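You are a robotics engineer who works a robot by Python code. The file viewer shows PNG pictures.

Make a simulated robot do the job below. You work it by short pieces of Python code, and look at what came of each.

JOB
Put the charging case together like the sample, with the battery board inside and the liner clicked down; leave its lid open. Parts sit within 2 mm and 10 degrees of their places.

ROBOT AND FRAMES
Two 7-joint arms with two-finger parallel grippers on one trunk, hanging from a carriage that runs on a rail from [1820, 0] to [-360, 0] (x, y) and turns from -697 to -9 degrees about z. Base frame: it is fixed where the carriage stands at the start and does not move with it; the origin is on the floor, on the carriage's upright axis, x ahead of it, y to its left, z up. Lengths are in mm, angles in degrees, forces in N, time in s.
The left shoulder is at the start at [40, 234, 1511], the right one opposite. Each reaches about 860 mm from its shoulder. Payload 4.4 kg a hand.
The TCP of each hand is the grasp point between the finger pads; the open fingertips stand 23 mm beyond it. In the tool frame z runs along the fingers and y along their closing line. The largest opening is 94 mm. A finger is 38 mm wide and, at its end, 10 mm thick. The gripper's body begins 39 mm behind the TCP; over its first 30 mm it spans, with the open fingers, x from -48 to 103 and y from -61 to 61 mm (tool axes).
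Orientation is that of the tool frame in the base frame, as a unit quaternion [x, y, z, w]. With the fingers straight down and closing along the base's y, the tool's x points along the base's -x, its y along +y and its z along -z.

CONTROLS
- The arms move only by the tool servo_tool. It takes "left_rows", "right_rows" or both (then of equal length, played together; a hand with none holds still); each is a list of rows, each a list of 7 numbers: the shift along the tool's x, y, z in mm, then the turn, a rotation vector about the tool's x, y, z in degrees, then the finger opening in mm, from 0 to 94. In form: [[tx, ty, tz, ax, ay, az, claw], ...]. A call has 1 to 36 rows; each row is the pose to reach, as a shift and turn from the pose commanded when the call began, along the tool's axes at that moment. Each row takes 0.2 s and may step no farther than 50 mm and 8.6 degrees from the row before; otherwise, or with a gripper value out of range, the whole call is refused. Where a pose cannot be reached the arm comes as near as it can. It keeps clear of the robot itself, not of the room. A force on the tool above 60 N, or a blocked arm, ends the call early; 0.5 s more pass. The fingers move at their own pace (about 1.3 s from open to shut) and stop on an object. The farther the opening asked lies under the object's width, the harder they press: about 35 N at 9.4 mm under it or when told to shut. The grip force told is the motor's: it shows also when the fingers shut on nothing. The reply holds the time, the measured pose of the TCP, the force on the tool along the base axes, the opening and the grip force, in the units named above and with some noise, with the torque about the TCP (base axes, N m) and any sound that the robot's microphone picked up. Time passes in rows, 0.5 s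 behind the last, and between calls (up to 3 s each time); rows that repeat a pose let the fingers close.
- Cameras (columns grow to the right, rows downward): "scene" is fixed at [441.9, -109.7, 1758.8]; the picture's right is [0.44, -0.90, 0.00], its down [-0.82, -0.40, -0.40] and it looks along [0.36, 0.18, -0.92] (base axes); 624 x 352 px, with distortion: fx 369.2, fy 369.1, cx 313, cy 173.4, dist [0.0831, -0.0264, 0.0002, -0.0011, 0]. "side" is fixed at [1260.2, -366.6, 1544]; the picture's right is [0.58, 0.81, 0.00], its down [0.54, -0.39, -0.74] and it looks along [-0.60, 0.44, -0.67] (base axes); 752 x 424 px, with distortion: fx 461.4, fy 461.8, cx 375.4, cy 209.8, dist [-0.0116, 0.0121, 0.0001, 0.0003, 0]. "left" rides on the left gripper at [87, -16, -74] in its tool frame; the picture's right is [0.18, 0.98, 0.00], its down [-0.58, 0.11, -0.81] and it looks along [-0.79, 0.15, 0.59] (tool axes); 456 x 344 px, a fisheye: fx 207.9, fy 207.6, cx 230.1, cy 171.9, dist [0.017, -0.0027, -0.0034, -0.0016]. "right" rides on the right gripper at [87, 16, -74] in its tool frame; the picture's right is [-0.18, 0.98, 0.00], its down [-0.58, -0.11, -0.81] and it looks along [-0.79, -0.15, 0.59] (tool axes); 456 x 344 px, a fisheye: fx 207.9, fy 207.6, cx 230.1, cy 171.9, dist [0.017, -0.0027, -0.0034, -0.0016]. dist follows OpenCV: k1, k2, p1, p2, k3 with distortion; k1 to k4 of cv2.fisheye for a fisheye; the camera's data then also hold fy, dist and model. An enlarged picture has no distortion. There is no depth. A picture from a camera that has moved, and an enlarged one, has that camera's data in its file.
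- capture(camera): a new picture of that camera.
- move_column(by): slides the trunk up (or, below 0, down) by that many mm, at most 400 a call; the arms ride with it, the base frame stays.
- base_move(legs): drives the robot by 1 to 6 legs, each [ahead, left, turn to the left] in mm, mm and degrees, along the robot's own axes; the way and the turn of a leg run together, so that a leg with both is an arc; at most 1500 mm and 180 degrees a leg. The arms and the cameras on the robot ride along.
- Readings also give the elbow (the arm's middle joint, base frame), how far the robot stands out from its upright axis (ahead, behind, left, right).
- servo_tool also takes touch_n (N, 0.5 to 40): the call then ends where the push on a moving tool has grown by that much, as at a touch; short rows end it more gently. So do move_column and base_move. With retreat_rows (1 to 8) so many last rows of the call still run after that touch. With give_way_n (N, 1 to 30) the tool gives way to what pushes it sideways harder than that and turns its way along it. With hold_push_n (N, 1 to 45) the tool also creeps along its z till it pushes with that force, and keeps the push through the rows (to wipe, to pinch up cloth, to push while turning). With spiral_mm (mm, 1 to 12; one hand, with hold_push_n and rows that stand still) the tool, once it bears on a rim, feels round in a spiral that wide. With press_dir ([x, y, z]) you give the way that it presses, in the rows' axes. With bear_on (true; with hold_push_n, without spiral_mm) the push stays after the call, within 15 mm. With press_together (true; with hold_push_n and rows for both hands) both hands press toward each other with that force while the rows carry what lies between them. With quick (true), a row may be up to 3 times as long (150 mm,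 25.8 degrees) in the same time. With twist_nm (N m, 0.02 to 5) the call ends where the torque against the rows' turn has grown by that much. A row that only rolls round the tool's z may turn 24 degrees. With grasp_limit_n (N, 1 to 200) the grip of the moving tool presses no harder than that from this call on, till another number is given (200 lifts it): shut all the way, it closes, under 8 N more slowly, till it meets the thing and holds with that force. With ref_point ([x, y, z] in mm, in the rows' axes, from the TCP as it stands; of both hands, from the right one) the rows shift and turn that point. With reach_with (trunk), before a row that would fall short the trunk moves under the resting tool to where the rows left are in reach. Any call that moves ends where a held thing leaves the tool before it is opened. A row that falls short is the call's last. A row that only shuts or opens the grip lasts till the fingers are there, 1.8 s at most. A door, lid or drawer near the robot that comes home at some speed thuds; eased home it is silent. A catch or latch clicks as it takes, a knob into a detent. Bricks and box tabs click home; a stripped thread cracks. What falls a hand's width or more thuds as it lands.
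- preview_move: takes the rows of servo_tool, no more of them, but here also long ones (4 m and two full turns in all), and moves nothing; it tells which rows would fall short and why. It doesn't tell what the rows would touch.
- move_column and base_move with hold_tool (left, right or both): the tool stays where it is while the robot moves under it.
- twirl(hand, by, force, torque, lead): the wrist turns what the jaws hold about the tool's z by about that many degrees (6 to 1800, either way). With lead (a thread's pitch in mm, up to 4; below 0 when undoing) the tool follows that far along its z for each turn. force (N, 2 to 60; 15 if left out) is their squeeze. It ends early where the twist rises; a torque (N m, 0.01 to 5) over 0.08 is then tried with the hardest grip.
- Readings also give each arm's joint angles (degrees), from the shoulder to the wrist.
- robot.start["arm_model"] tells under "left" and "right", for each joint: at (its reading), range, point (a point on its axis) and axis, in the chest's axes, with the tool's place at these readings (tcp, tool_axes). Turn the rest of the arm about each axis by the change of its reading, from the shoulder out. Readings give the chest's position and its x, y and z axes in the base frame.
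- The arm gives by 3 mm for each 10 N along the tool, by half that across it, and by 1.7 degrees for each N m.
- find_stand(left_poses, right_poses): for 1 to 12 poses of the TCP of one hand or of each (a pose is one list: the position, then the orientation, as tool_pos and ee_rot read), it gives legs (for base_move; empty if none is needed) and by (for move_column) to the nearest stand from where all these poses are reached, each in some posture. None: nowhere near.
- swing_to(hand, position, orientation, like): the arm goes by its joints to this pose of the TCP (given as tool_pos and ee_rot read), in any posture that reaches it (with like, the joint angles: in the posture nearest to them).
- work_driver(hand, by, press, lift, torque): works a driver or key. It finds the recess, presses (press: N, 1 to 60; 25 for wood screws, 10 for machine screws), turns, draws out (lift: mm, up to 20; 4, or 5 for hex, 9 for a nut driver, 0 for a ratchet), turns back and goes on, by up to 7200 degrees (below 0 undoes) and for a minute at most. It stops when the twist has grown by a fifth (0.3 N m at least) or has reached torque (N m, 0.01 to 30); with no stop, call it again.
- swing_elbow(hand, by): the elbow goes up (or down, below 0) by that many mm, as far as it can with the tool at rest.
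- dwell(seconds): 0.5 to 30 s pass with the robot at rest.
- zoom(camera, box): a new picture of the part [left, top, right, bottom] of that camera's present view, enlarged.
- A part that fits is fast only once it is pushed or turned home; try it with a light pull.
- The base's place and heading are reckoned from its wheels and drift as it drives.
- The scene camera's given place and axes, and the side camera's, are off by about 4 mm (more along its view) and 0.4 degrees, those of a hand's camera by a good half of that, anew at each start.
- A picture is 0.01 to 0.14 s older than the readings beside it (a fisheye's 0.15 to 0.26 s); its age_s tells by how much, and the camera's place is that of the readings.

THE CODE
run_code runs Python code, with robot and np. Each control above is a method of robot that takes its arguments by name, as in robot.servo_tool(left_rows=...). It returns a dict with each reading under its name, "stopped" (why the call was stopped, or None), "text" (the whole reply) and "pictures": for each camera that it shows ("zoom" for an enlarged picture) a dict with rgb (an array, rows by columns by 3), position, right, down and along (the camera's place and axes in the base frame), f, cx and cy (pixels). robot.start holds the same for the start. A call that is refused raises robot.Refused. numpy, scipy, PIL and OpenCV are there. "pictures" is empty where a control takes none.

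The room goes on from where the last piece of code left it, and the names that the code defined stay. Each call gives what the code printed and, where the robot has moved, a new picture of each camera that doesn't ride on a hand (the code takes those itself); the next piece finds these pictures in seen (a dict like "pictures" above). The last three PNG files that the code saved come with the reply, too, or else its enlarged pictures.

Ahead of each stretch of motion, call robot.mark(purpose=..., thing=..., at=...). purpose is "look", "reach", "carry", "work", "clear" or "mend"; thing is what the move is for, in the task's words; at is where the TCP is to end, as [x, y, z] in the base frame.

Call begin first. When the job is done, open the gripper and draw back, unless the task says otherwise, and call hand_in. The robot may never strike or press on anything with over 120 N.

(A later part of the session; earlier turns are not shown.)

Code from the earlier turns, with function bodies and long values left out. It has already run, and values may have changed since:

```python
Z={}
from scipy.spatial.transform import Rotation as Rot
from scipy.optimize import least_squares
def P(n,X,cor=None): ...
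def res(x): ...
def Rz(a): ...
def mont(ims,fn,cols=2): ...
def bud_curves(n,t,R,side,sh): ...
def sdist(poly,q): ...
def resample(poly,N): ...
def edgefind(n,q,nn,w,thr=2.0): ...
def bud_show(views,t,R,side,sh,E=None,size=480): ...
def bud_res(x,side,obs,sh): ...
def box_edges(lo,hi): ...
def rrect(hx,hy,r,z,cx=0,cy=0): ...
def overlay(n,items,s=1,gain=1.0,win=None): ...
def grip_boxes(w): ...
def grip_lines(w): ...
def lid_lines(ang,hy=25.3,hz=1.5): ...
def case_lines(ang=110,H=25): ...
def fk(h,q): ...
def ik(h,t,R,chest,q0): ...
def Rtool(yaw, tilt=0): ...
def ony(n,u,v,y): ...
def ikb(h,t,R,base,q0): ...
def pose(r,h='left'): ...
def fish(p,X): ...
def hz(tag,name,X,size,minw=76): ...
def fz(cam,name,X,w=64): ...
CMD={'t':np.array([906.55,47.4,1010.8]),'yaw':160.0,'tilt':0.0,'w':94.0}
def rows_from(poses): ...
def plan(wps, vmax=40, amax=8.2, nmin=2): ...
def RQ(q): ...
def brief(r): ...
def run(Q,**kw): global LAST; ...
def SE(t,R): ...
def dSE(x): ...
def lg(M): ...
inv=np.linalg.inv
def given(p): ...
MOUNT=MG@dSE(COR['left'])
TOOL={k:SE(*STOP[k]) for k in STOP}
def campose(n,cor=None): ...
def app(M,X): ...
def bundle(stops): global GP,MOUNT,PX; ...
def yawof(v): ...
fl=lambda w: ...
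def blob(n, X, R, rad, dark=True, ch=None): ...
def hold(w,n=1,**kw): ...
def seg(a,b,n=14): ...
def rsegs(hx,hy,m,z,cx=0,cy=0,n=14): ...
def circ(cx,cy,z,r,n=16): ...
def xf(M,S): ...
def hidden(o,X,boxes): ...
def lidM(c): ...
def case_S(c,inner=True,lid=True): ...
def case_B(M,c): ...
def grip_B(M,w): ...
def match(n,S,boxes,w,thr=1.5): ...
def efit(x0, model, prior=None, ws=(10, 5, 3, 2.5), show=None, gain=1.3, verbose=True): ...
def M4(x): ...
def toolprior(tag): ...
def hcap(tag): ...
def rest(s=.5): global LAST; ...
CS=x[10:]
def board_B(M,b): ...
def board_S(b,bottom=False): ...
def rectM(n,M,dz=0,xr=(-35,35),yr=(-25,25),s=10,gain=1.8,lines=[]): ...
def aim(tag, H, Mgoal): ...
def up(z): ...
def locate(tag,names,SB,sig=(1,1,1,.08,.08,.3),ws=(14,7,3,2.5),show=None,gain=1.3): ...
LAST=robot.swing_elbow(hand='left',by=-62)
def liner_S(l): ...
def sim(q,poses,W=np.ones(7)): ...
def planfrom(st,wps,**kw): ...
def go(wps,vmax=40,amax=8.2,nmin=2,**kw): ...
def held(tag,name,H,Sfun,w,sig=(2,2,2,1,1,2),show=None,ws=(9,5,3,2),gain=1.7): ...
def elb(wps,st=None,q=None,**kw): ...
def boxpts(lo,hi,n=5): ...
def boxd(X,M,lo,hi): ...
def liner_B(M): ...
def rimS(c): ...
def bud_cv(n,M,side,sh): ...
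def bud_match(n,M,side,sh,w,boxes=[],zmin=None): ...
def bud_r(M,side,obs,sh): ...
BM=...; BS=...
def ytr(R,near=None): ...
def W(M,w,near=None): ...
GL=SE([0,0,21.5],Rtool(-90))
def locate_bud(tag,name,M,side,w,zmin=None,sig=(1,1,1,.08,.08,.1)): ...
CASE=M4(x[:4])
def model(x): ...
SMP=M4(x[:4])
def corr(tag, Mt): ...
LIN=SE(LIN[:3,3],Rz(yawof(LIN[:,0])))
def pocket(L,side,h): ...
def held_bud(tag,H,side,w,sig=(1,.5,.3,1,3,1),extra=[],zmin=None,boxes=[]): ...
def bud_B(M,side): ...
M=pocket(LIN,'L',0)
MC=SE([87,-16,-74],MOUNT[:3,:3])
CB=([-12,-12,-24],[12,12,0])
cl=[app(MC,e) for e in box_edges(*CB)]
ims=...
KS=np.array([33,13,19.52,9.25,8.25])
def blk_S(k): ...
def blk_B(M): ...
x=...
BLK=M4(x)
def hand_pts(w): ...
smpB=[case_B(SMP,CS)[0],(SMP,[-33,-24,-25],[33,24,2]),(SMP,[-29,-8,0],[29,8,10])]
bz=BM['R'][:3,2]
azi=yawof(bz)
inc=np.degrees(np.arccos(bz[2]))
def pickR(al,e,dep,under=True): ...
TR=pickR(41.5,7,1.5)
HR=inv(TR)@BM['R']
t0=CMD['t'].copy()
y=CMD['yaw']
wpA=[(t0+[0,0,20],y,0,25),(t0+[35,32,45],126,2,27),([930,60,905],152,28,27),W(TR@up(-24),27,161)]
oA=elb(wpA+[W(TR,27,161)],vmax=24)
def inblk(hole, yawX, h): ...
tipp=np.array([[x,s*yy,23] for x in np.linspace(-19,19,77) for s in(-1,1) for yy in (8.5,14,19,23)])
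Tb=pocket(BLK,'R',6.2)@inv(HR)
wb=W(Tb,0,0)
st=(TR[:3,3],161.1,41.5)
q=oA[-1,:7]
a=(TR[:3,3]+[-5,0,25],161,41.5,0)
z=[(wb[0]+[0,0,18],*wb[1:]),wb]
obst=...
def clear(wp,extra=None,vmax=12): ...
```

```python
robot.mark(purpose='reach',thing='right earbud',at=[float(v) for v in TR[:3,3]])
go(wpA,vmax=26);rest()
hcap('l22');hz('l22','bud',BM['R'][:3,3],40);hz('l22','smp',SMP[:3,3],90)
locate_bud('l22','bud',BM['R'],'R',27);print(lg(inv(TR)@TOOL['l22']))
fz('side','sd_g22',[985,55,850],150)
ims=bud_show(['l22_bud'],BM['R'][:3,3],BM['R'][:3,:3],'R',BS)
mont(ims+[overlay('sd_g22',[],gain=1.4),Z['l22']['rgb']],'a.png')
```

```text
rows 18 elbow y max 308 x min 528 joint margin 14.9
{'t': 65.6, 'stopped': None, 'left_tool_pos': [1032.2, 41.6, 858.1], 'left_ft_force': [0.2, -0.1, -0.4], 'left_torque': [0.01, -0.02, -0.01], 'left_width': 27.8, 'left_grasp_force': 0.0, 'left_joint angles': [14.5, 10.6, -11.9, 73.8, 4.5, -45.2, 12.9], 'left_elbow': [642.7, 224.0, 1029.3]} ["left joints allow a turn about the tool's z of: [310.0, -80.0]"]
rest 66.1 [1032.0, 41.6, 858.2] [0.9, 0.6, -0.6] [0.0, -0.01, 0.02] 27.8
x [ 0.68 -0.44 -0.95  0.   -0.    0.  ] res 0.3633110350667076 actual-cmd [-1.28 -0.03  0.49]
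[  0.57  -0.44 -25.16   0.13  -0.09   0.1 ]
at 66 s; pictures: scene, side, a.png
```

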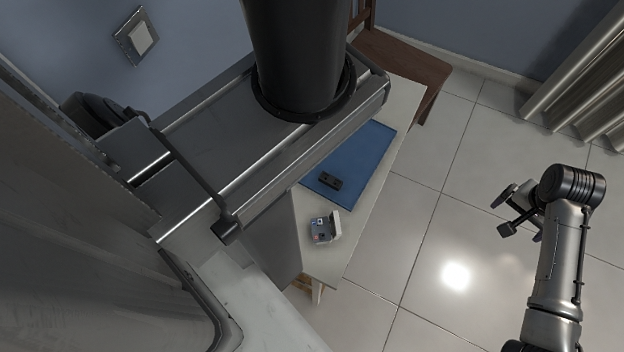

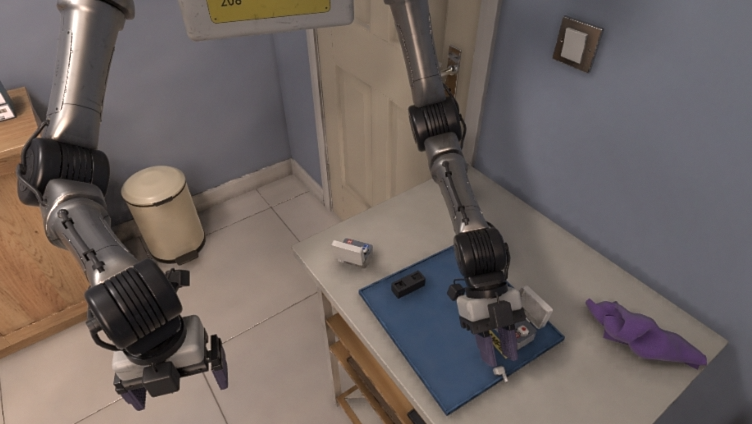

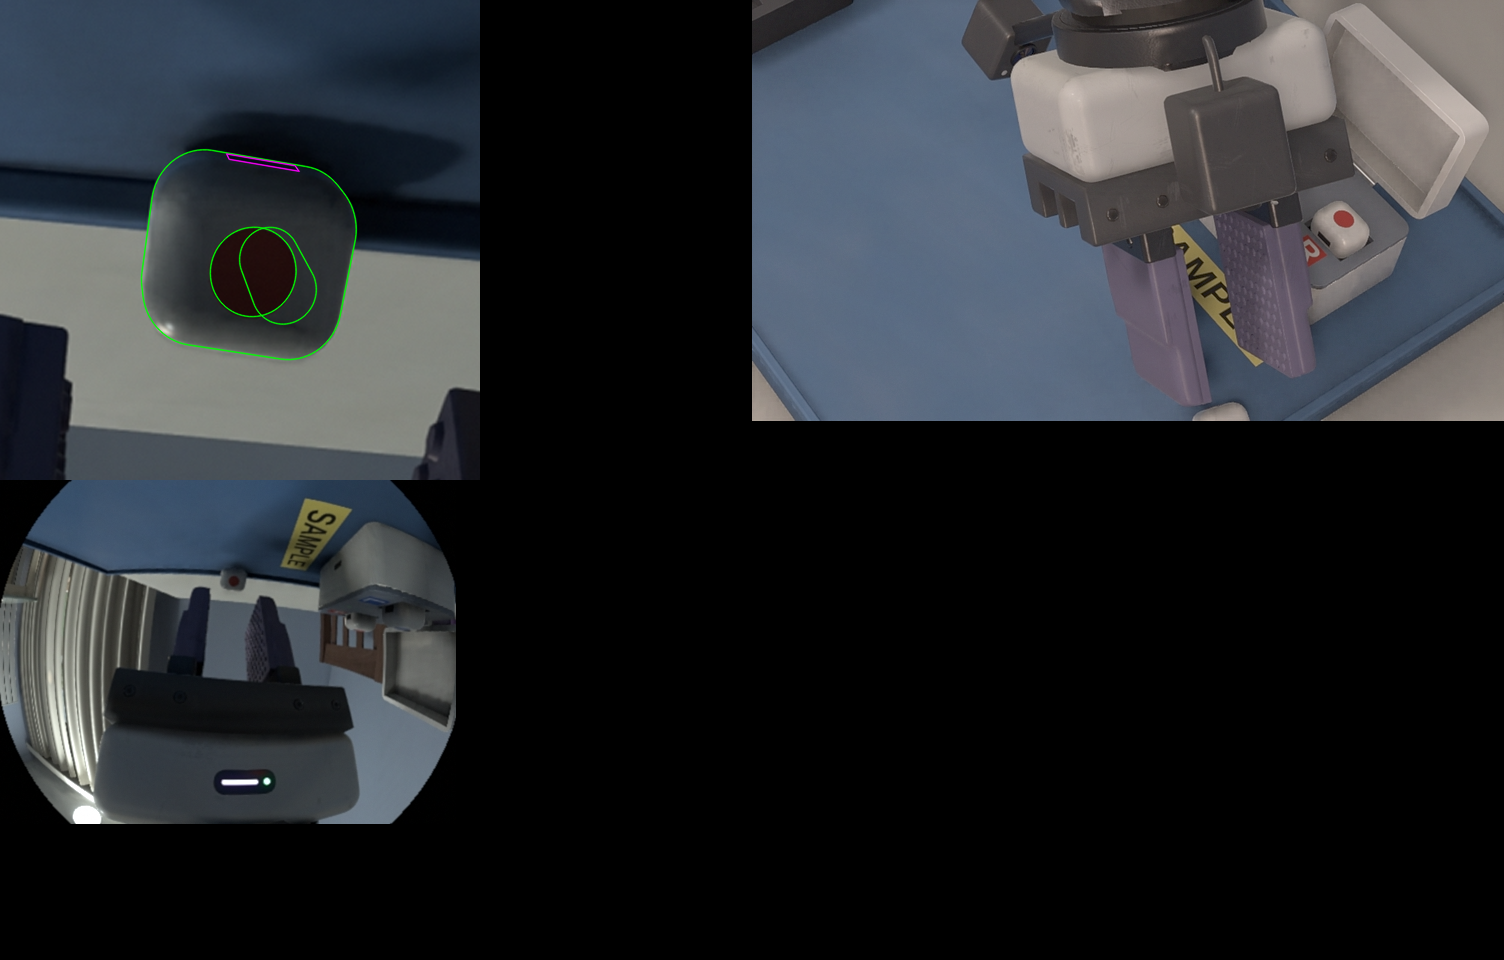

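```python
print(P('sd_g22',app(TOOL['l22'],[[-GP[0],-GP[2],GP[3]],[-GP[0],-GP[1],GP[3]],[-GP[0],GP[2],GP[3]]]))+[752,0])
go([W(corr('l22',TR),27)],vmax=7);rest()
hcap('l23');hz('l23','bud',BM['R'][:3,3],40);locate_bud('l23','bud',BM['R'],'R',27);e=lg(inv(TR)@TOOL['l23']);print(e)
ims=bud_show(['l23_bud'],BM['R'][:3,3],BM['R'][:3,:3],'R',BS)
fz('side','sd_g23',BM['R'][:3,3]+[-10,3,10],70)
mont(ims+[overlay('sd_g23',[(fl(28.8),TOOL['l23'][:3,3],TOOL['l23'][:3,:3],(0,255,0))],gain=1.4)],'a.png')
```

```text
[[1110.49  211.95]
 [1160.5   198.33]
 [1328.15  152.66]]
rows 6 elbow y max 221 x min 645 joint margin 32.5
{'t': 67.8, 'stopped': None, 'left_tool_pos': [1049.2, 36.4, 838.4], 'left_ft_force': [0.4, 0.6, -0.8], 'left_torque': [0.0, -0.01, 0.0], 'left_width': 27.8, 'left_grasp_force': 0.1, 'left_joint angles': [18.1, 9.6, -12.4, 65.2, 4.7, -40.3, 12.2], 'left_elbow': [662.3, 209.7, 1037.8]} ["left joints allow a turn about the tool's z of: [310.0, -90.0]"]
rest 68.3 [1049.1, 36.3, 838.5] [-1.0, 0.8, -0.1] [-0.01, 0.01, -0.04] 27.8
x [ 0.34 -0.49 -0.75  0.   -0.    0.01] res 0.31157964972954116 actual-cmd [-0.5  -0.37 -0.73]
[ 0.18 -0.08  1.48  0.12 -0.07  0.09]
at 68 s; pictures: scene, side, a.png
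```

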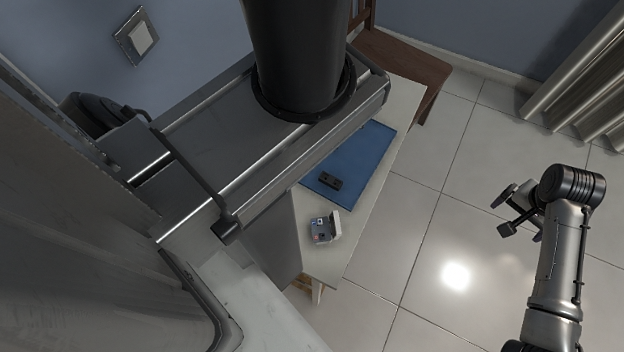

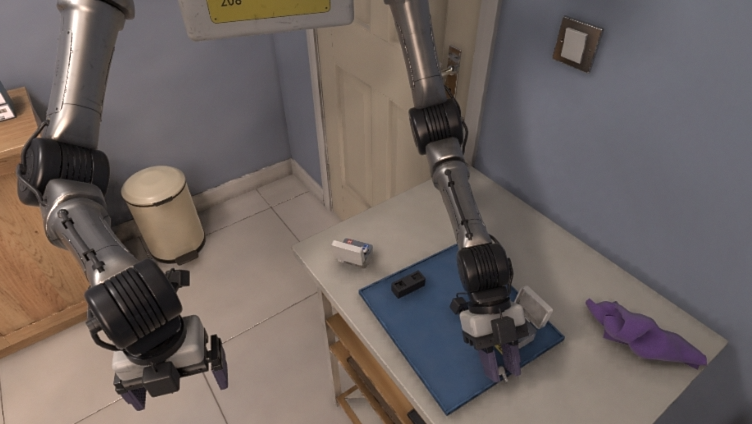

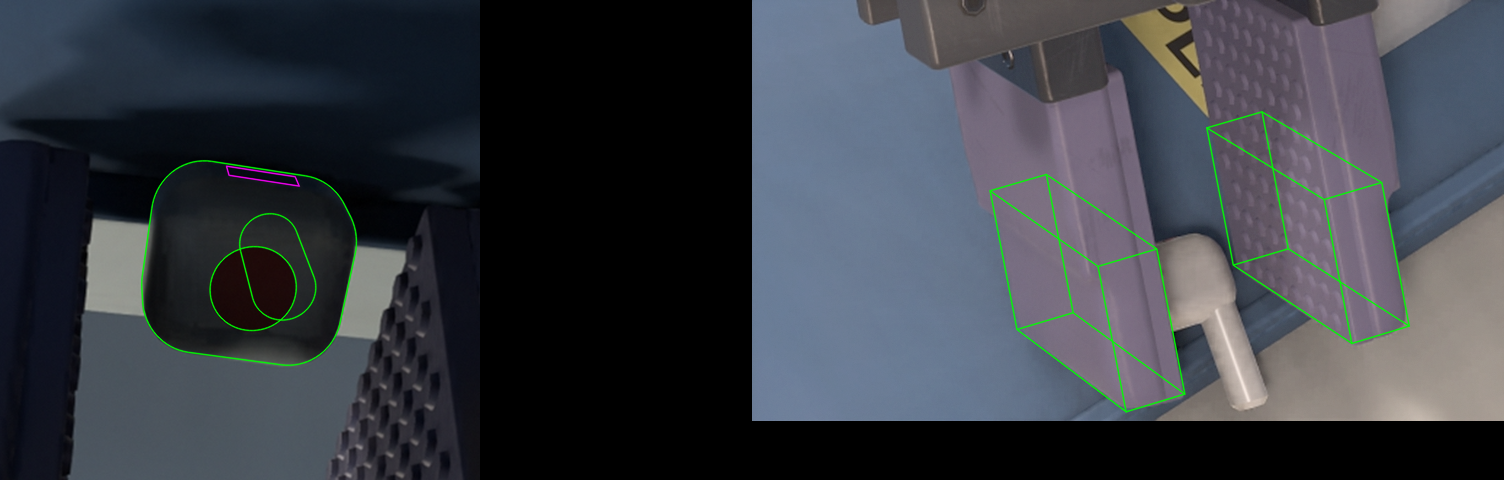

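```python
hold(0,1,grasp_limit_n=14)
HR=inv(TOOL['l23'])@BM['R']
hcap('l24');TOOL['l24']=TOOL['l23'];hz('l24','bud',BM['R'][:3,3],40);ims=bud_show(['l24_bud'],BM['R'][:3,3],BM['R'][:3,:3],'R',BS)
assert 15.5<LAST['left_width']<18
robot.mark(purpose='carry',thing='right earbud, to the holder block for an upright grip',at=[float(v) for v in wb[0]])
t0=CMD['t'].copy()
wp=[(t0+[-3,-2,22],161,41,0),([1005,10,895],120,22,0),([900,15,895],-4.66,-22.94,0)]
clear(wp,vmax=24)
Q=plan(wp,vmax=24,amax=8.5);o=sim(LAST['left_joint angles'],[(q[:3],RQ(q)) for q in Q]);print(o[::3].round())
mont(ims,'a.png')
```

```text
{'t': 69.7, 'stopped': None, 'left_tool_pos': [1049.0, 36.3, 838.4], 'left_ft_force': [0.2, -0.7, -0.3], 'left_torque': [0.01, 0.01, 0.02], 'left_width': 16.7, 'left_grasp_force': 12.2, 'left_joint angles': [18.0, 9.3, -12.1, 65.2, 4.0, -40.5, 12.8], 'left_elbow': [661.4, 209.7, 1036.9]} ["left joints allow a turn about the tool's z of: [310.0, -90.0]"]
lid [195, 190, 187, 187, 189, 192, 196, 201, 206, 212, 218, 224, 225, 224, 223, 222, 221, 221, 219, 217, 213, 208, 204, 200, 196, 193, 189, 186, 182, 180, 177, 174, 172, 167, 162, 157, 153, 150, 146, 143, 141, 138, 134, 129, 125, 122, 120, 120]
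budL [209, 205, 203, 204, 206, 209, 213, 218, 223, 229, 235, 241, 248, 253, 252, 251, 250, 249, 249, 248, 247, 244, 241, 236, 232, 228, 224, 220, 217, 213, 210, 207, 204, 202, 199, 194, 190, 185, 181, 177, 174, 171, 168, 165, 162, 158, 156, 154]
blk [77, 77, 78, 81, 85, 90, 95, 101, 107, 113, 120, 127, 132, 137, 142, 144, 143, 142, 140, 138, 135, 133, 131, 128, 123, 119, 115, 112, 108, 105, 101, 98, 96, 93, 91, 88, 86, 84, 83, 81, 79, 78, 77, 75, 74, 73, 73, 73]
smp [22, 36, 45, 50, 54, 58, 61, 63, 66, 68, 70, 71, 71, 69, 67, 66, 66, 66, 67, 68, 70, 72, 75, 77, 77, 77, 76, 76, 76, 76, 76, 76, 76, 77, 77, 78, 79, 79, 80, 81, 83, 84, 85, 87, 89, 90, 91, 92]
mat [12, 30, 39, 44, 48, 50, 53, 55, 56, 57, 58, 59, 59, 60, 60, 60, 61, 61, 61, 62, 62, 62, 63, 63, 64, 64, 64, 65, 65, 64, 64, 63, 63, 63, 62, 62, 62, 61, 61, 61, 61, 60, 60, 60, 60, 60, 59, 59]
[[  18.   10.  -12.   68.    4.  -43.   13.  659.  212. 1038.]
 [  19.   15.  -18.   76.   20.  -57.   -1.  676.  241. 1047.]
 [  24.   20.  -26.   75.   35.  -68.  -20.  707.  254. 1067.]
 [  29.   22.  -33.   74.   41.  -78.  -37.  730.  258. 1083.]
 [  32.   23.  -42.   75.   41.  -84.  -53.  745.  258. 1095.]
 [  34.   25.  -51.   79.   38.  -87.  -67.  752.  265. 1102.]
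 [  35.   29.  -60.   86.   33.  -86.  -80.  755.  282. 1109.]
 [  35.   33.  -68.   94.   26.  -80.  -93.  755.  307. 1118.]
 [  35.   36.  -72.   98.   22.  -74. -100.  755.  326. 1125.]]
at 70 s; pictures: scene, side, a.png
```

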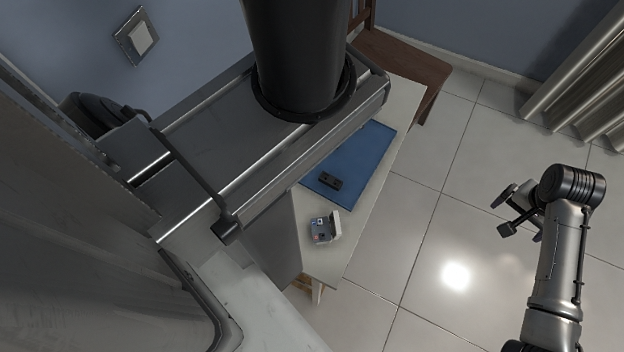

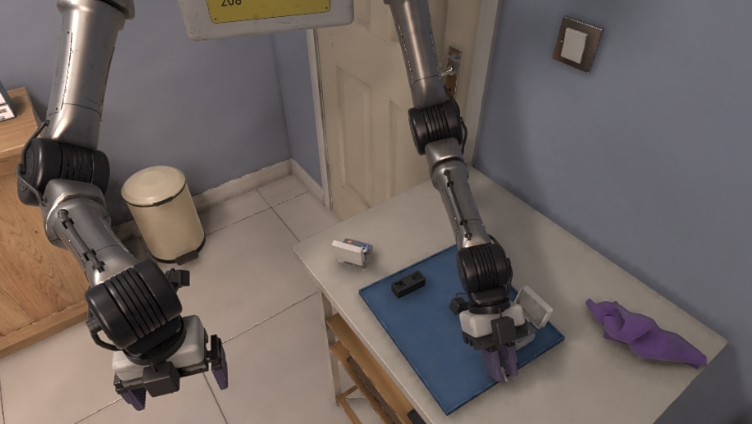

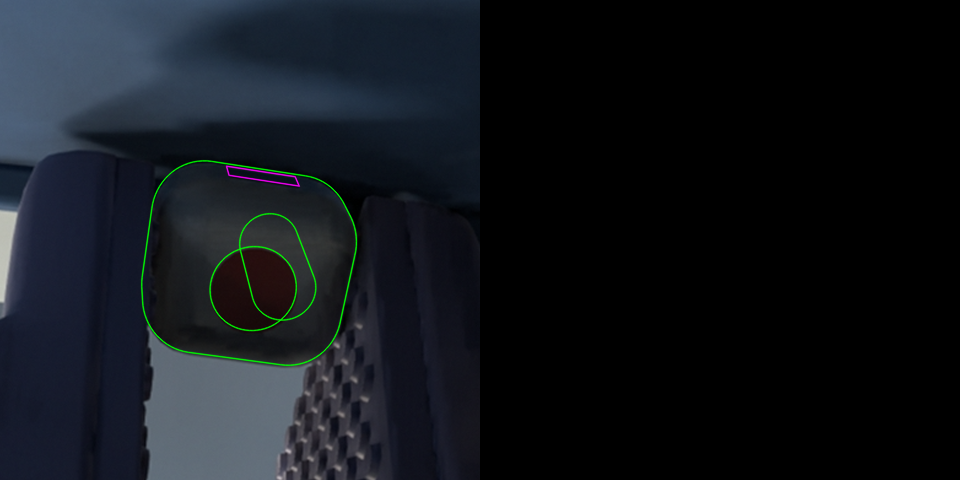

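```python
wp=[(t0+[-3,-2,22],161,41,0),([1010,15,892],120,22,0),([925,18,888],-4.66,-22.94,0)]
go(wp,vmax=24,amax=8.5)
LAST=robot.swing_elbow(hand='left',by=-68);brief(LAST)
Tb=pocket(BLK,'R',23)@inv(HR);Tb[:3,3]-=[-.7,-.3,.2];wb=W(Tb,0)
wp=[(wb[0]+[22,-3,14],*wb[1:]),wb];o=elb(wp,vmax=22);clear(wp,extra=app(HR,boxpts([-9,-8,-20.5],[9,8,6])))
Tg=pocket(LIN,'R',22)@GL
elb([(wb[0]+[15,0,5],-4.7,0,0),([780,50,895],20,0,0),([660,25,895],120,0,0),W(Tg,0,120)],st=(wb[0],-4.66,-22.9),q=o[-1,:7],vmax=22);
```

```text
rows 24 elbow y max 320 x min 657 joint margin 29.1
{'t': 74.8, 'stopped': None, 'left_tool_pos': [926.6, 17.6, 888.9], 'left_ft_force': [0.6, 0.1, -0.1], 'left_torque': [0.0, -0.02, 0.0], 'left_width': 16.7, 'left_grasp_force': 12.5, 'left_joint angles': [35.8, 35.3, -70.5, 93.3, 23.6, -71.3, -103.5], 'left_elbow': [755.2, 321.5, 1126.8]} ["left joints allow a turn about the tool's z of: [120.0, -230.0]"]
{'t': 76.2, 'stopped': None, 'left_tool_pos': [925.1, 19.6, 887.5], 'left_ft_force': [-0.8, -0.3, -0.1], 'left_torque': [-0.04, -0.02, 0.0], 'left_width': 16.7, 'left_grasp_force': 11.9, 'left_joint angles': [18.5, 25.3, -42.0, 93.1, 12.0, -77.5, -123.6], 'left_elbow': [681.9, 293.2, 1060.3]} []
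n 9 ymax 349.0 handle 158.0 end [   4.   30.  -45.  109.    2.  -80. -115.  605.  349. 1047.]
lid [137, 130, 122, 114, 106, 98, 90, 83, 76, 69, 61, 52, 47, 44]
budL [170, 162, 153, 144, 135, 126, 118, 110, 102, 95, 87, 79, 73, 70]
blk [84, 80, 70, 60, 51, 42, 34, 28, 26, 19, 16, 10, 6, 4]
smp [76, 77, 81, 85, 91, 97, 105, 113, 121, 130, 139, 145, 149, 152]
mat [47, 47, 46, 46, 46, 45, 44, 43, 42, 41, 38, 32, 28, 26]
n 23 ymax 346.0 handle 119.0 end [ -19.  -10.  -19.  112.  -15.  -97.  -22.  396.  168. 1024.]
at 76 s; pictures: scene, side
```

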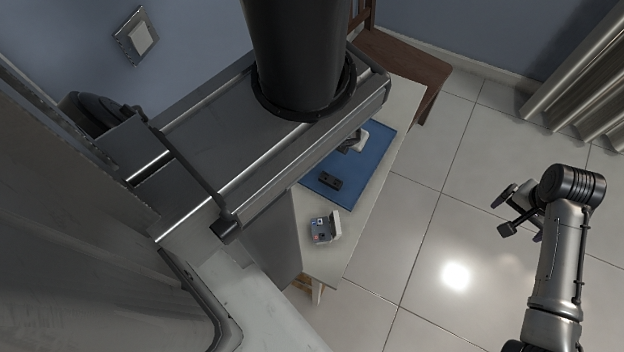

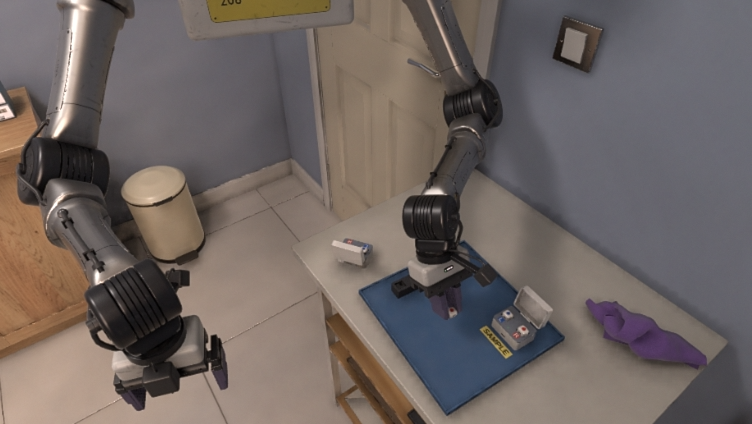

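```python
def swing_sim(q,dz):
    q=np.array(q,float);a,B,pp=fk('left',q);z0=pp[3][2]
    for d in np.linspace(0,dz,6)[1:]:
        def f(x):
            a2,B2,p2=fk('left',x);return np.r_[a2-a,300*Rot.from_matrix(B2@B.T).as_rotvec(),p2[3][2]-z0-d]
        q=least_squares(f,q,max_nfev=20).x
    return q
for dz in (-12,-18,-24):
    q=swing_sim(LAST['left_joint angles'],dz);print(dz,q.round());o=elb(wp,q=q,vmax=22)
    elb([(wb[0]+[15,0,5],-4.7,0,0),([780,50,895],20,0,0),([660,25,895],120,0,0),W(Tg,0,120)],st=(wb[0],-4.66,-22.9),q=o[-1,:7],vmax=22)
```

```text
-12 [  16.   22.  -36.   93.    9.  -78. -128.]
n 9 ymax 337.0 handle 138.0 end [  -0.   26.  -39.  109.    0.  -80. -120.  580.  337. 1036.]
n 23 ymax 334.0 handle 132.0 end [ -21.  -16.  -14.  112.  -20.  -94.  -30.  375.  134. 1037.]
-18 [  14.   20.  -33.   93.    7.  -79. -131.]
n 9 ymax 329.0 handle 129.0 end [  -2.   24.  -36.  109.   -1.  -80. -124.  566.  329. 1031.]
n 23 ymax 326.0 handle 136.0 end [ -22.  -20.  -12.  112.  -23.  -93.  -34.  366.  116. 1045.]
-24 [  13.   18.  -30.   93.    6.  -79. -134.]
n 9 ymax 320.0 handle 122.0 end [  -4.   21.  -33.  109.   -3.  -80. -127.  551.  320. 1025.]
n 23 ymax 316.0 handle 130.0 end [ -23.  -24.   -9.  112.  -25.  -91.  -38.  358.   96. 1055.]
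at 76 s; pictures: none, as the robot has not moved
```

```python
LAST=robot.swing_elbow(hand='left',by=-16);brief(LAST)
go(wp,vmax=22);rest()
hcap('l25');hz('l25','bud',app(pocket(BLK,'R',12),[0,0,0]),40);hz('l25','blk',BLK[:3,3],85)
fz('side','sd_b25',app(pocket(BLK,'R',8),[0,0,0]),64)
ims=[]
locate('l25',['bud','blk'],lambda:(xf(BLK,blk_S(KS)),blk_B(BLK)+grip_B(TOOL['l25'],17)+bud_B(TOOL['l25']@HR,'R')),show=ims,ws=(12,8,5,3,2),gain=2.2)
HR2=held_bud('l25',HR,'R',17,sig=(.5,.5,.5,3,1,1),extra=['sd_b25'])
M=TOOL['l25']@HR2;print(lg(inv(pocket(BLK,'R',0))@M),'tip',app(inv(pocket(BLK,'R',0))@M,[-4.5,3.5,-20.4]))
mont(ims+bud_show(['l25_bud','sd_b25'],M[:3,3],M[:3,:3],'R',BS,size=684),'a.png')
```

```text
{'t': 77.0, 'stopped': None, 'left_tool_pos': [925.1, 19.6, 887.5], 'left_ft_force': [0.2, 0.0, 1.6], 'left_torque': [0.02, 0.02, 0.02], 'left_width': 16.7, 'left_grasp_force': 12.9, 'left_joint angles': [15.6, 22.0, -36.2, 93.2, 9.0, -78.4, -128.5], 'left_elbow': [662.5, 280.5, 1047.4]} []
rows 9 elbow y max 337 x min 579 joint margin 33.5
{'t': 79.3, 'stopped': None, 'left_tool_pos': [800.7, 47.2, 867.6], 'left_ft_force': [0.0, 0.1, -0.6], 'left_torque': [-0.03, 0.02, -0.01], 'left_width': 16.7, 'left_grasp_force': 11.8, 'left_joint angles': [-0.6, 25.8, -38.5, 109.2, 0.0, -79.7, -120.8], 'left_elbow': [575.9, 334.8, 1034.6]} ["left joints allow a turn about the tool's z of: [130.0, -110.0]"]
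rest 79.8 [800.8, 47.3, 867.5] [0.7, 0.9, 0.1] [0.01, -0.02, -0.04] 16.7
fit [('l25_bud', 50, 0.26), ('l25_blk', 108, 0.06)]
 x [-0.84 -0.32 -0.47 -0.03  0.01 -0.12] 
 sd [0.06 0.04 0.08 0.04 0.04 0.05]
actual-cmd [-0.09  0.69  0.42] [-0.11  0.03 -0.21]
held [-0.05  0.07  0.08  0.21 -0.3  -0.29] 0.2912321597188466 [0.02 0.02 0.05 0.15 0.16 0.29] {'l25_bud': [35, 0, 24], 'sd_b25': [39, 13, 24]}
[ 0.99 -0.47 23.31  0.18 -0.12 -0.14] tip [-3.46  3.11  2.91]
at 80 s; pictures: scene, side, a.png
```

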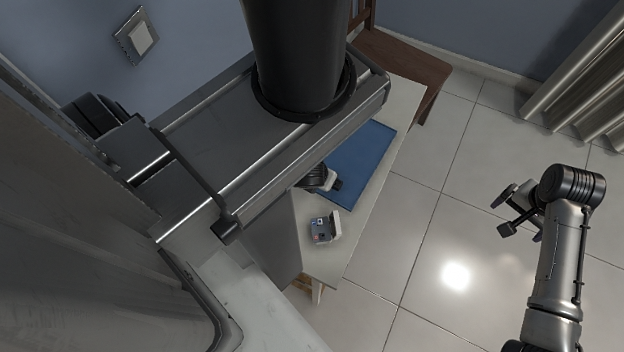

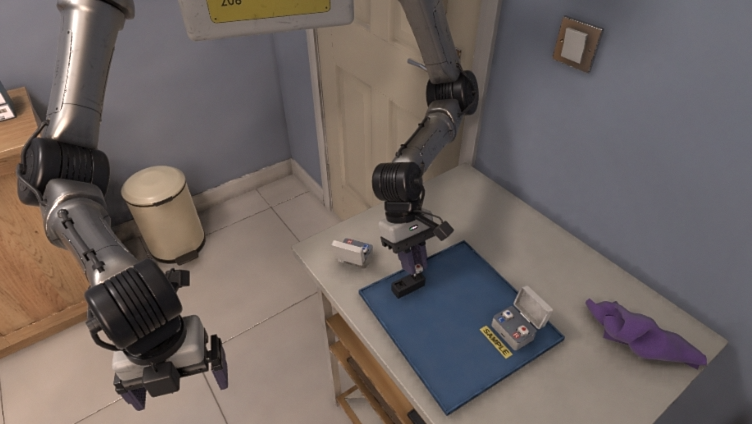

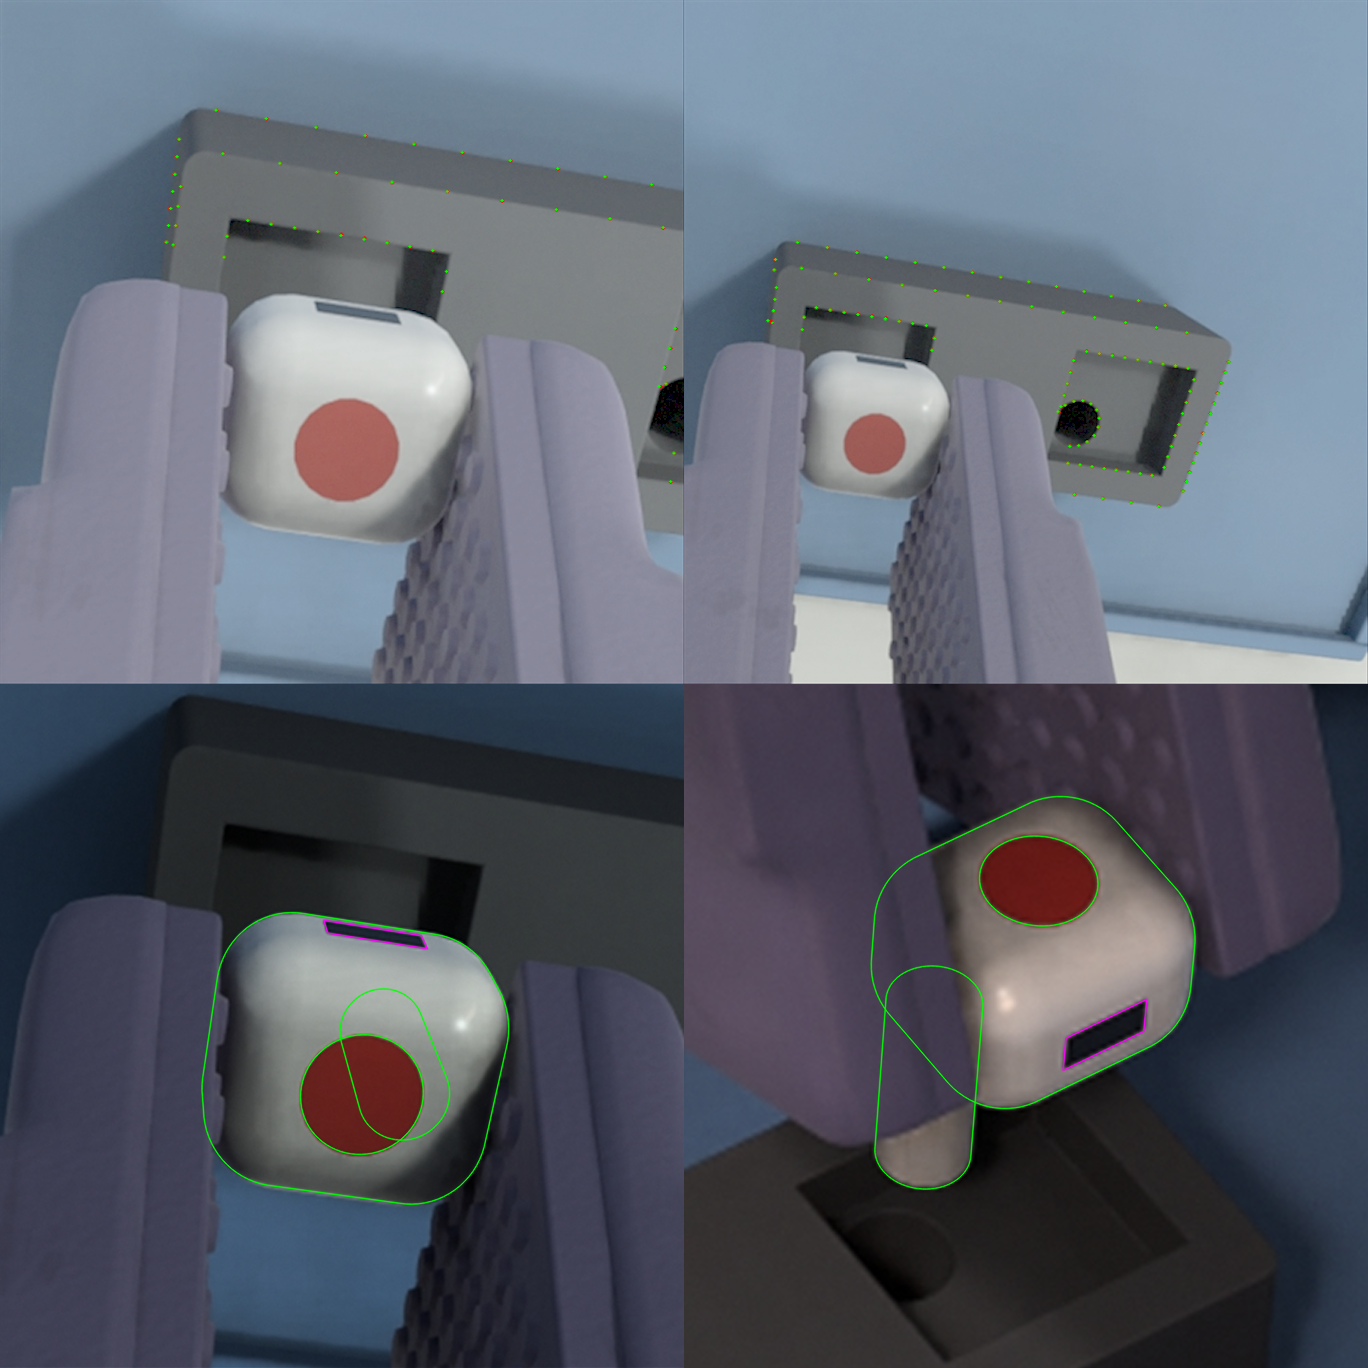

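```python
HR=HR2
def blkstop(tag):
    rest();hcap(tag);hz(tag,'bud',(TOOL[tag]@HR)[:3,3],40);hz(tag,'blk',BLK[:3,3],85);fz('side','sd_b'+tag,app(pocket(BLK,'R',8),[0,0,0]),64)
    locate(tag,['bud','blk'],lambda:(xf(BLK,blk_S(KS)),blk_B(BLK)+grip_B(TOOL[tag],CMD['w'] or 17)+bud_B(TOOL[tag]@HR,'R')),ws=(12,8,5,3,2))
    e=lg(inv(pocket(BLK,'R',0))@TOOL[tag]@HR);print(e);return e
t0=CMD['t'].copy();ori=(CMD['yaw'],CMD['tilt'],0,CMD['roll']);d=BLK[:3,:3]@[-1.0,.43,0]
go([(t0+d+[0,0,-3],*ori),(t0+d+[0,0,-7.6],*ori)],vmax=3)
e=blkstop('l26');M=TOOL['l26']@HR;ims=bud_show(['l26_bud','sd_bl26'],M[:3,3],M[:3,:3],'R',BS,size=500)
if np.hypot(e[0],e[1])<.7:
    t0=CMD['t'].copy();d=BLK[:3,:3]@[-e[0],-e[1],0]
    r=go([(t0+d+[0,0,-.8],*ori),(t0+d+[0,0,8.2-e[2]],*ori)],vmax=1.8,touch_n=3)
    if r['stopped']: CMD['t'][2]=LAST['left_tool_pos'][2]
    e=blkstop('l27');M=TOOL['l27']@HR;ims+=bud_show(['l27_bud','sd_bl27'],M[:3,3],M[:3,:3],'R',BS,size=500)
mont(ims,'a.png')
```

```text
rows 5 elbow y max 335 x min 576 joint margin 35.1
{'t': 81.0, 'stopped': None, 'left_tool_pos': [800.3, 46.2, 859.9], 'left_ft_force': [0.5, -0.1, -0.2], 'left_torque': [0.01, -0.01, -0.02], 'left_width': 16.7, 'left_grasp_force': 12.0, 'left_joint angles': [-0.6, 25.4, -38.8, 107.8, -0.4, -78.5, -120.5], 'left_elbow': [576.1, 335.9, 1038.5]} ["left joints allow a turn about the tool's z of: [130.0, -110.0]"]
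rest 81.5 [800.3, 46.2, 859.9] [-0.6, 0.3, -0.6] [-0.02, 0.03, 0.01] 16.7
fit [('l26_bud', 41, 0.03), ('l26_blk', 107, 0.06)]
 x [-1.   -0.29 -0.76  0.   -0.   -0.05] 
 sd [0.07 0.04 0.09 0.04 0.04 0.05]
actual-cmd [0.07 0.18 0.3 ] [-0.06  0.05 -0.16]
[-0.49 -0.24 15.6   0.16 -0.18 -0.17]
rows 7 elbow y max 334 x min 575 joint margin 36.3
{'t': 83.3, 'stopped': None, 'left_tool_pos': [800.3, 46.3, 853.1], 'left_ft_force': [-0.1, 0.0, 1.7], 'left_torque': [0.03, -0.01, 0.02], 'left_width': 16.7, 'left_grasp_force': 12.4, 'left_joint angles': [-0.7, 25.4, -39.0, 106.6, -0.7, -77.3, -120.3], 'left_elbow': [577.3, 335.1, 1034.4]} ["left joints allow a turn about the tool's z of: [130.0, -110.0]"]
rest 83.8 [800.3, 46.3, 853.1] [0.5, -0.7, 2.2] [-0.03, 0.01, 0.0] 16.7
fit [('l27_bud', 34, 0.03), ('l27_blk', 107, 0.07)]
 x [-0.78 -0.7  -0.27 -0.02  0.   -0.06] 
 sd [0.06 0.04 0.08 0.04 0.04 0.05]
actual-cmd [0.09 0.46 0.4 ] [-0.08  0.07 -0.18]
[ 0.28 -0.01  8.31  0.14 -0.15 -0.16]
at 84 s; pictures: scene, side, a.png
```

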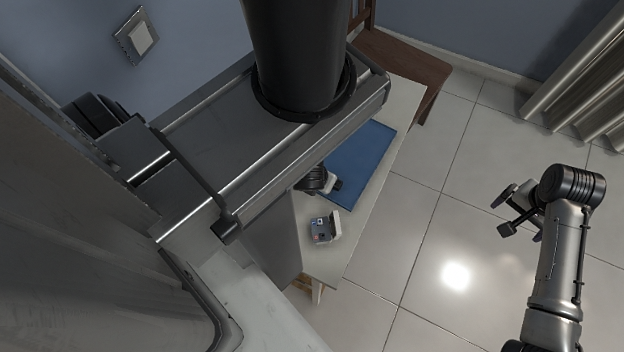

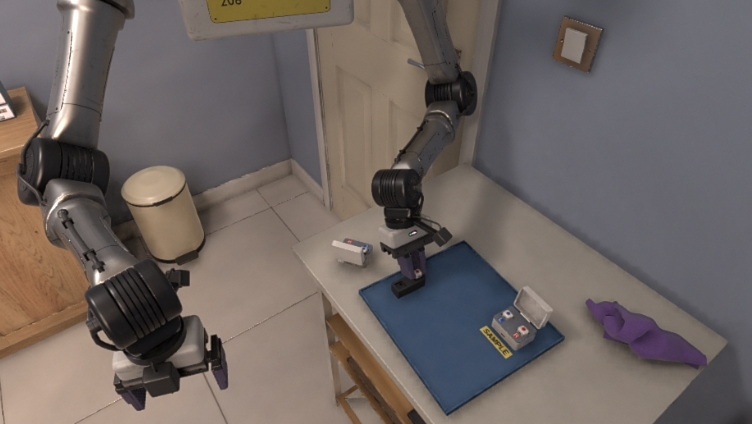

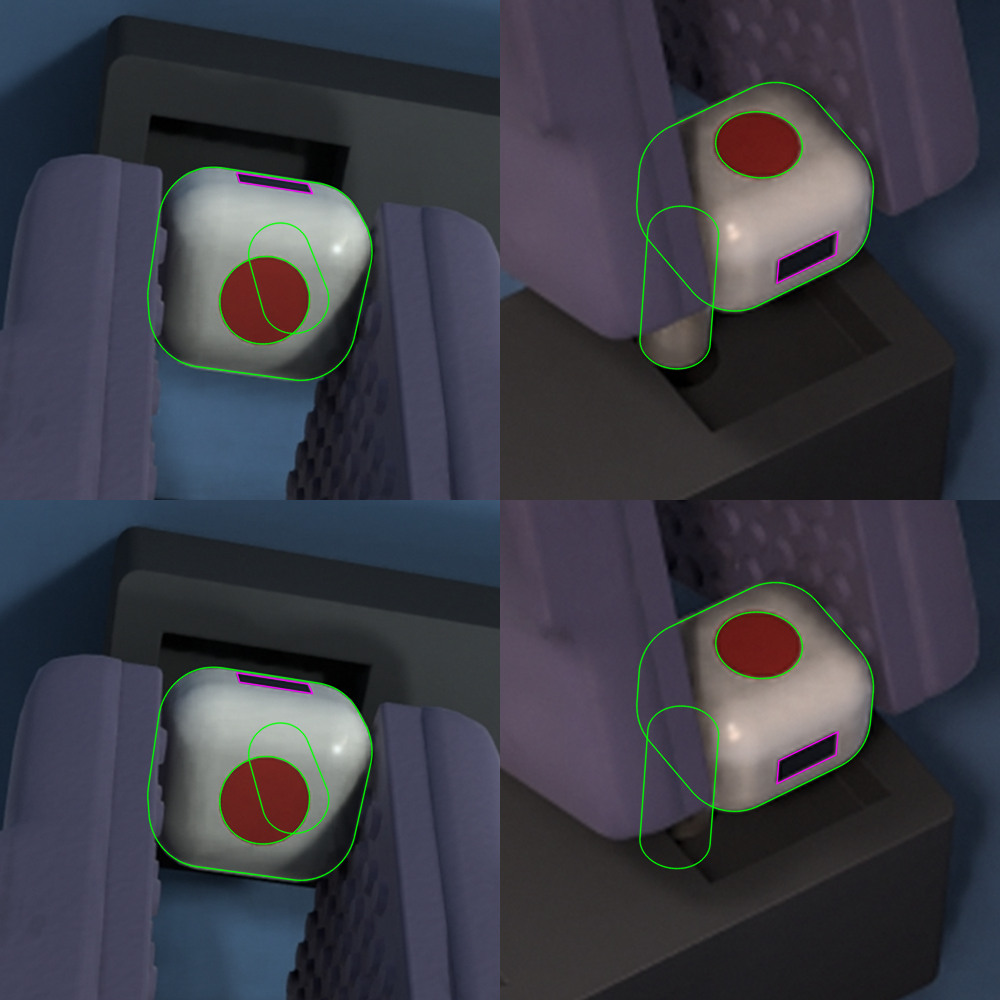

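```python
t0=CMD['t'].copy()
robot.mark(purpose='clear',thing='right earbud',at=[float(v) for v in t0+[0,0,1]])
run(np.array([[*(t0+[0,0,1.0]),CMD['yaw'],CMD['tilt'],w,CMD['roll']] for w in (0,24)]))
hcap('l28');hz('l28','bud',pocket(BLK,'R',0)[:3,3],40);hz('l28','blk',BLK[:3,3],85);fz('side','sd_b28',app(pocket(BLK,'R',0),[0,0,0]),64)
M=pocket(BLK,'R',0)
locate('l28',['bud','blk'],lambda:(xf(BLK,blk_S(KS)),blk_B(BLK)+grip_B(TOOL['l28'],24)+bud_B(M,'R')),ws=(12,8,5,3,2))
mont(bud_show(['l28_bud','sd_b28'],M[:3,3],M[:3,:3],'R',BS,size=500),'a.png')
```

```text
{'t': 84.6, 'stopped': None, 'left_tool_pos': [799.6, 45.3, 853.4], 'left_ft_force': [1.0, 0.3, 0.0], 'left_torque': [-0.03, 0.0, 0.01], 'left_width': 23.7, 'left_grasp_force': 0.0, 'left_joint angles': [-0.5, 25.3, -39.1, 106.7, -0.6, -77.7, -120.4], 'left_elbow': [577.5, 333.1, 1034.0]} ["left joints allow a turn about the tool's z of: [130.0, -110.0]"]
fit [('l28_bud', 28, 0.14), ('l28_blk', 91, 0.09)]
 x [-1.37 -1.68 -0.14 -0.01  0.01 -0.06] 
 sd [0.06 0.04 0.07 0.04 0.04 0.06]
actual-cmd [-0.11  0.77  0.11] [ 0.   -0.05 -0.14]
at 85 s; pictures: scene, side, a.png
```

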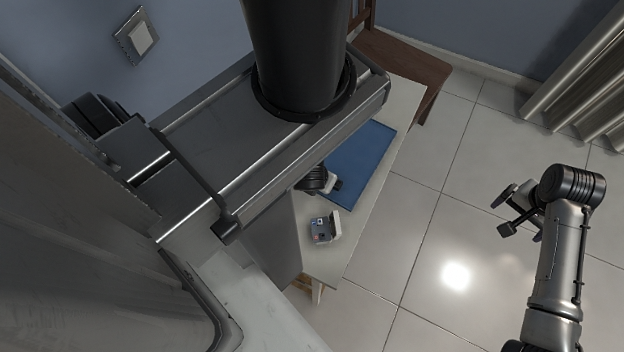

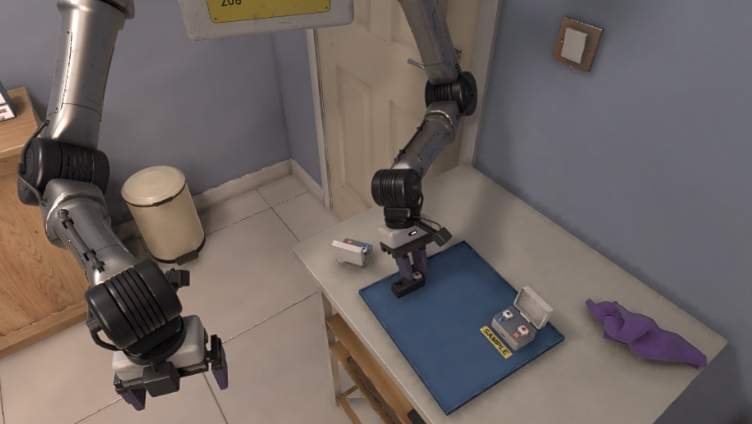

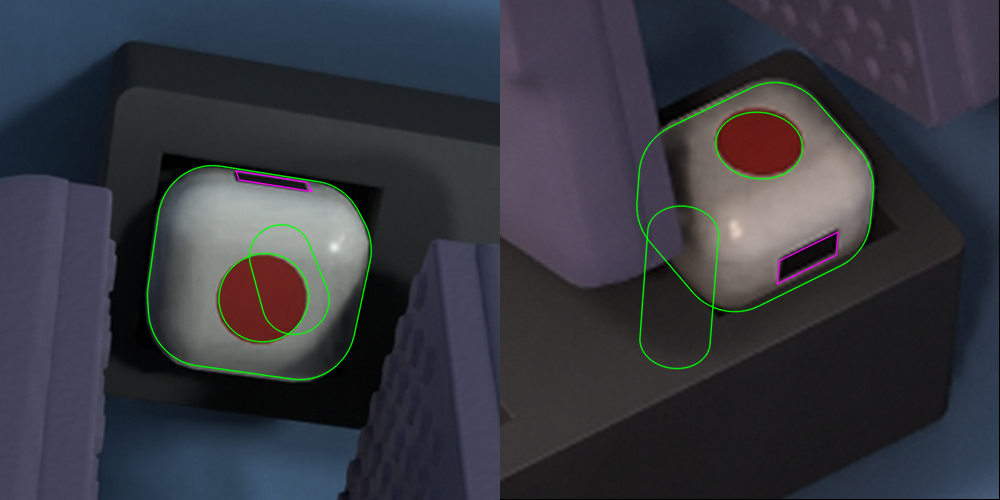

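```python
MB=pocket(BLK,'R',0)@SE([.1,.15,0],np.eye(3));GR=SE([0,0,22.4],Rtool(-90));TU=MB@GR
wu=W(corr('l28',TU),24);t0=CMD['t'].copy();tl=CMD['tilt']
wp=[(t0+(wu[0]-t0)*.3+[0,0,3.0],CMD['yaw'],tl*.7,24),(t0+(wu[0]-t0)*.85+[0,0,2.6],CMD['yaw'],tl*.15,24),wu]
tp=np.array([[x,s*yy,23] for x in np.linspace(-19,19,77) for s in(-1,1) for yy in (12,17,22)])
print([round(boxd(app(SE(q[:3],RQ(q)),tp),BLK,[-33,-13,-22],[33,13,0]),1) for q in plan(wp,vmax=6,amax=4)])
robot.mark(purpose='reach',thing='right earbud',at=[float(v) for v in TU[:3,3]])
go(wp,vmax=6,amax=4);rest()
hcap('l29');hz('l29','bud',MB[:3,3],40);hz('l29','blk',BLK[:3,3],85);fz('side','sd_b29',MB[:3,3],64)
locate('l29',['bud','blk'],lambda:(xf(BLK,blk_S(KS)),blk_B(BLK)+grip_B(TOOL['l29'],24)+bud_B(MB,'R')),ws=(12,8,5,3,2))
print(lg(inv(TU)@TOOL['l29']))
mont(bud_show(['l29_bud','sd_b29'],MB[:3,3],MB[:3,:3],'R',BS,size=500),'a.png')
```

```text
[np.float64(1.9), np.float64(2.8), np.float64(2.9), np.float64(2.7), np.float64(2.7), np.float64(2.8), np.float64(1.7), np.float64(0.8)]
rows 8 elbow y max 332 x min 579 joint margin 23.7
{'t': 86.6, 'stopped': None, 'left_tool_pos': [818.7, 43.7, 853.3], 'left_ft_force': [-0.7, -0.1, 1.1], 'left_torque': [-0.04, -0.01, 0.0], 'left_width': 23.7, 'left_grasp_force': 0.3, 'left_joint angles': [7.8, 22.8, -34.4, 98.1, 23.2, -91.5, -129.9], 'left_elbow': [620.0, 305.7, 1037.4]} ["left joints allow a turn about the tool's z of: [100.0, -140.0]"]
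rest 87.1 [818.9, 43.4, 853.3] [-0.1, 0.0, 0.5] [-0.03, 0.02, -0.03] 23.7
fit [('l29_bud', 25, 0.2), ('l29_blk', 66, 0.22)]
 x [-0.83 -0.88  0.09  0.    0.02 -0.  ] 
 sd [0.07 0.05 0.08 0.04 0.04 0.06]
actual-cmd [ 0.38 -0.04  0.23] [ 0.08  0.05 -0.02]
[ 0.55  0.77 -0.12  0.08  0.05 -0.02]
at 87 s; pictures: scene, side, a.png
```

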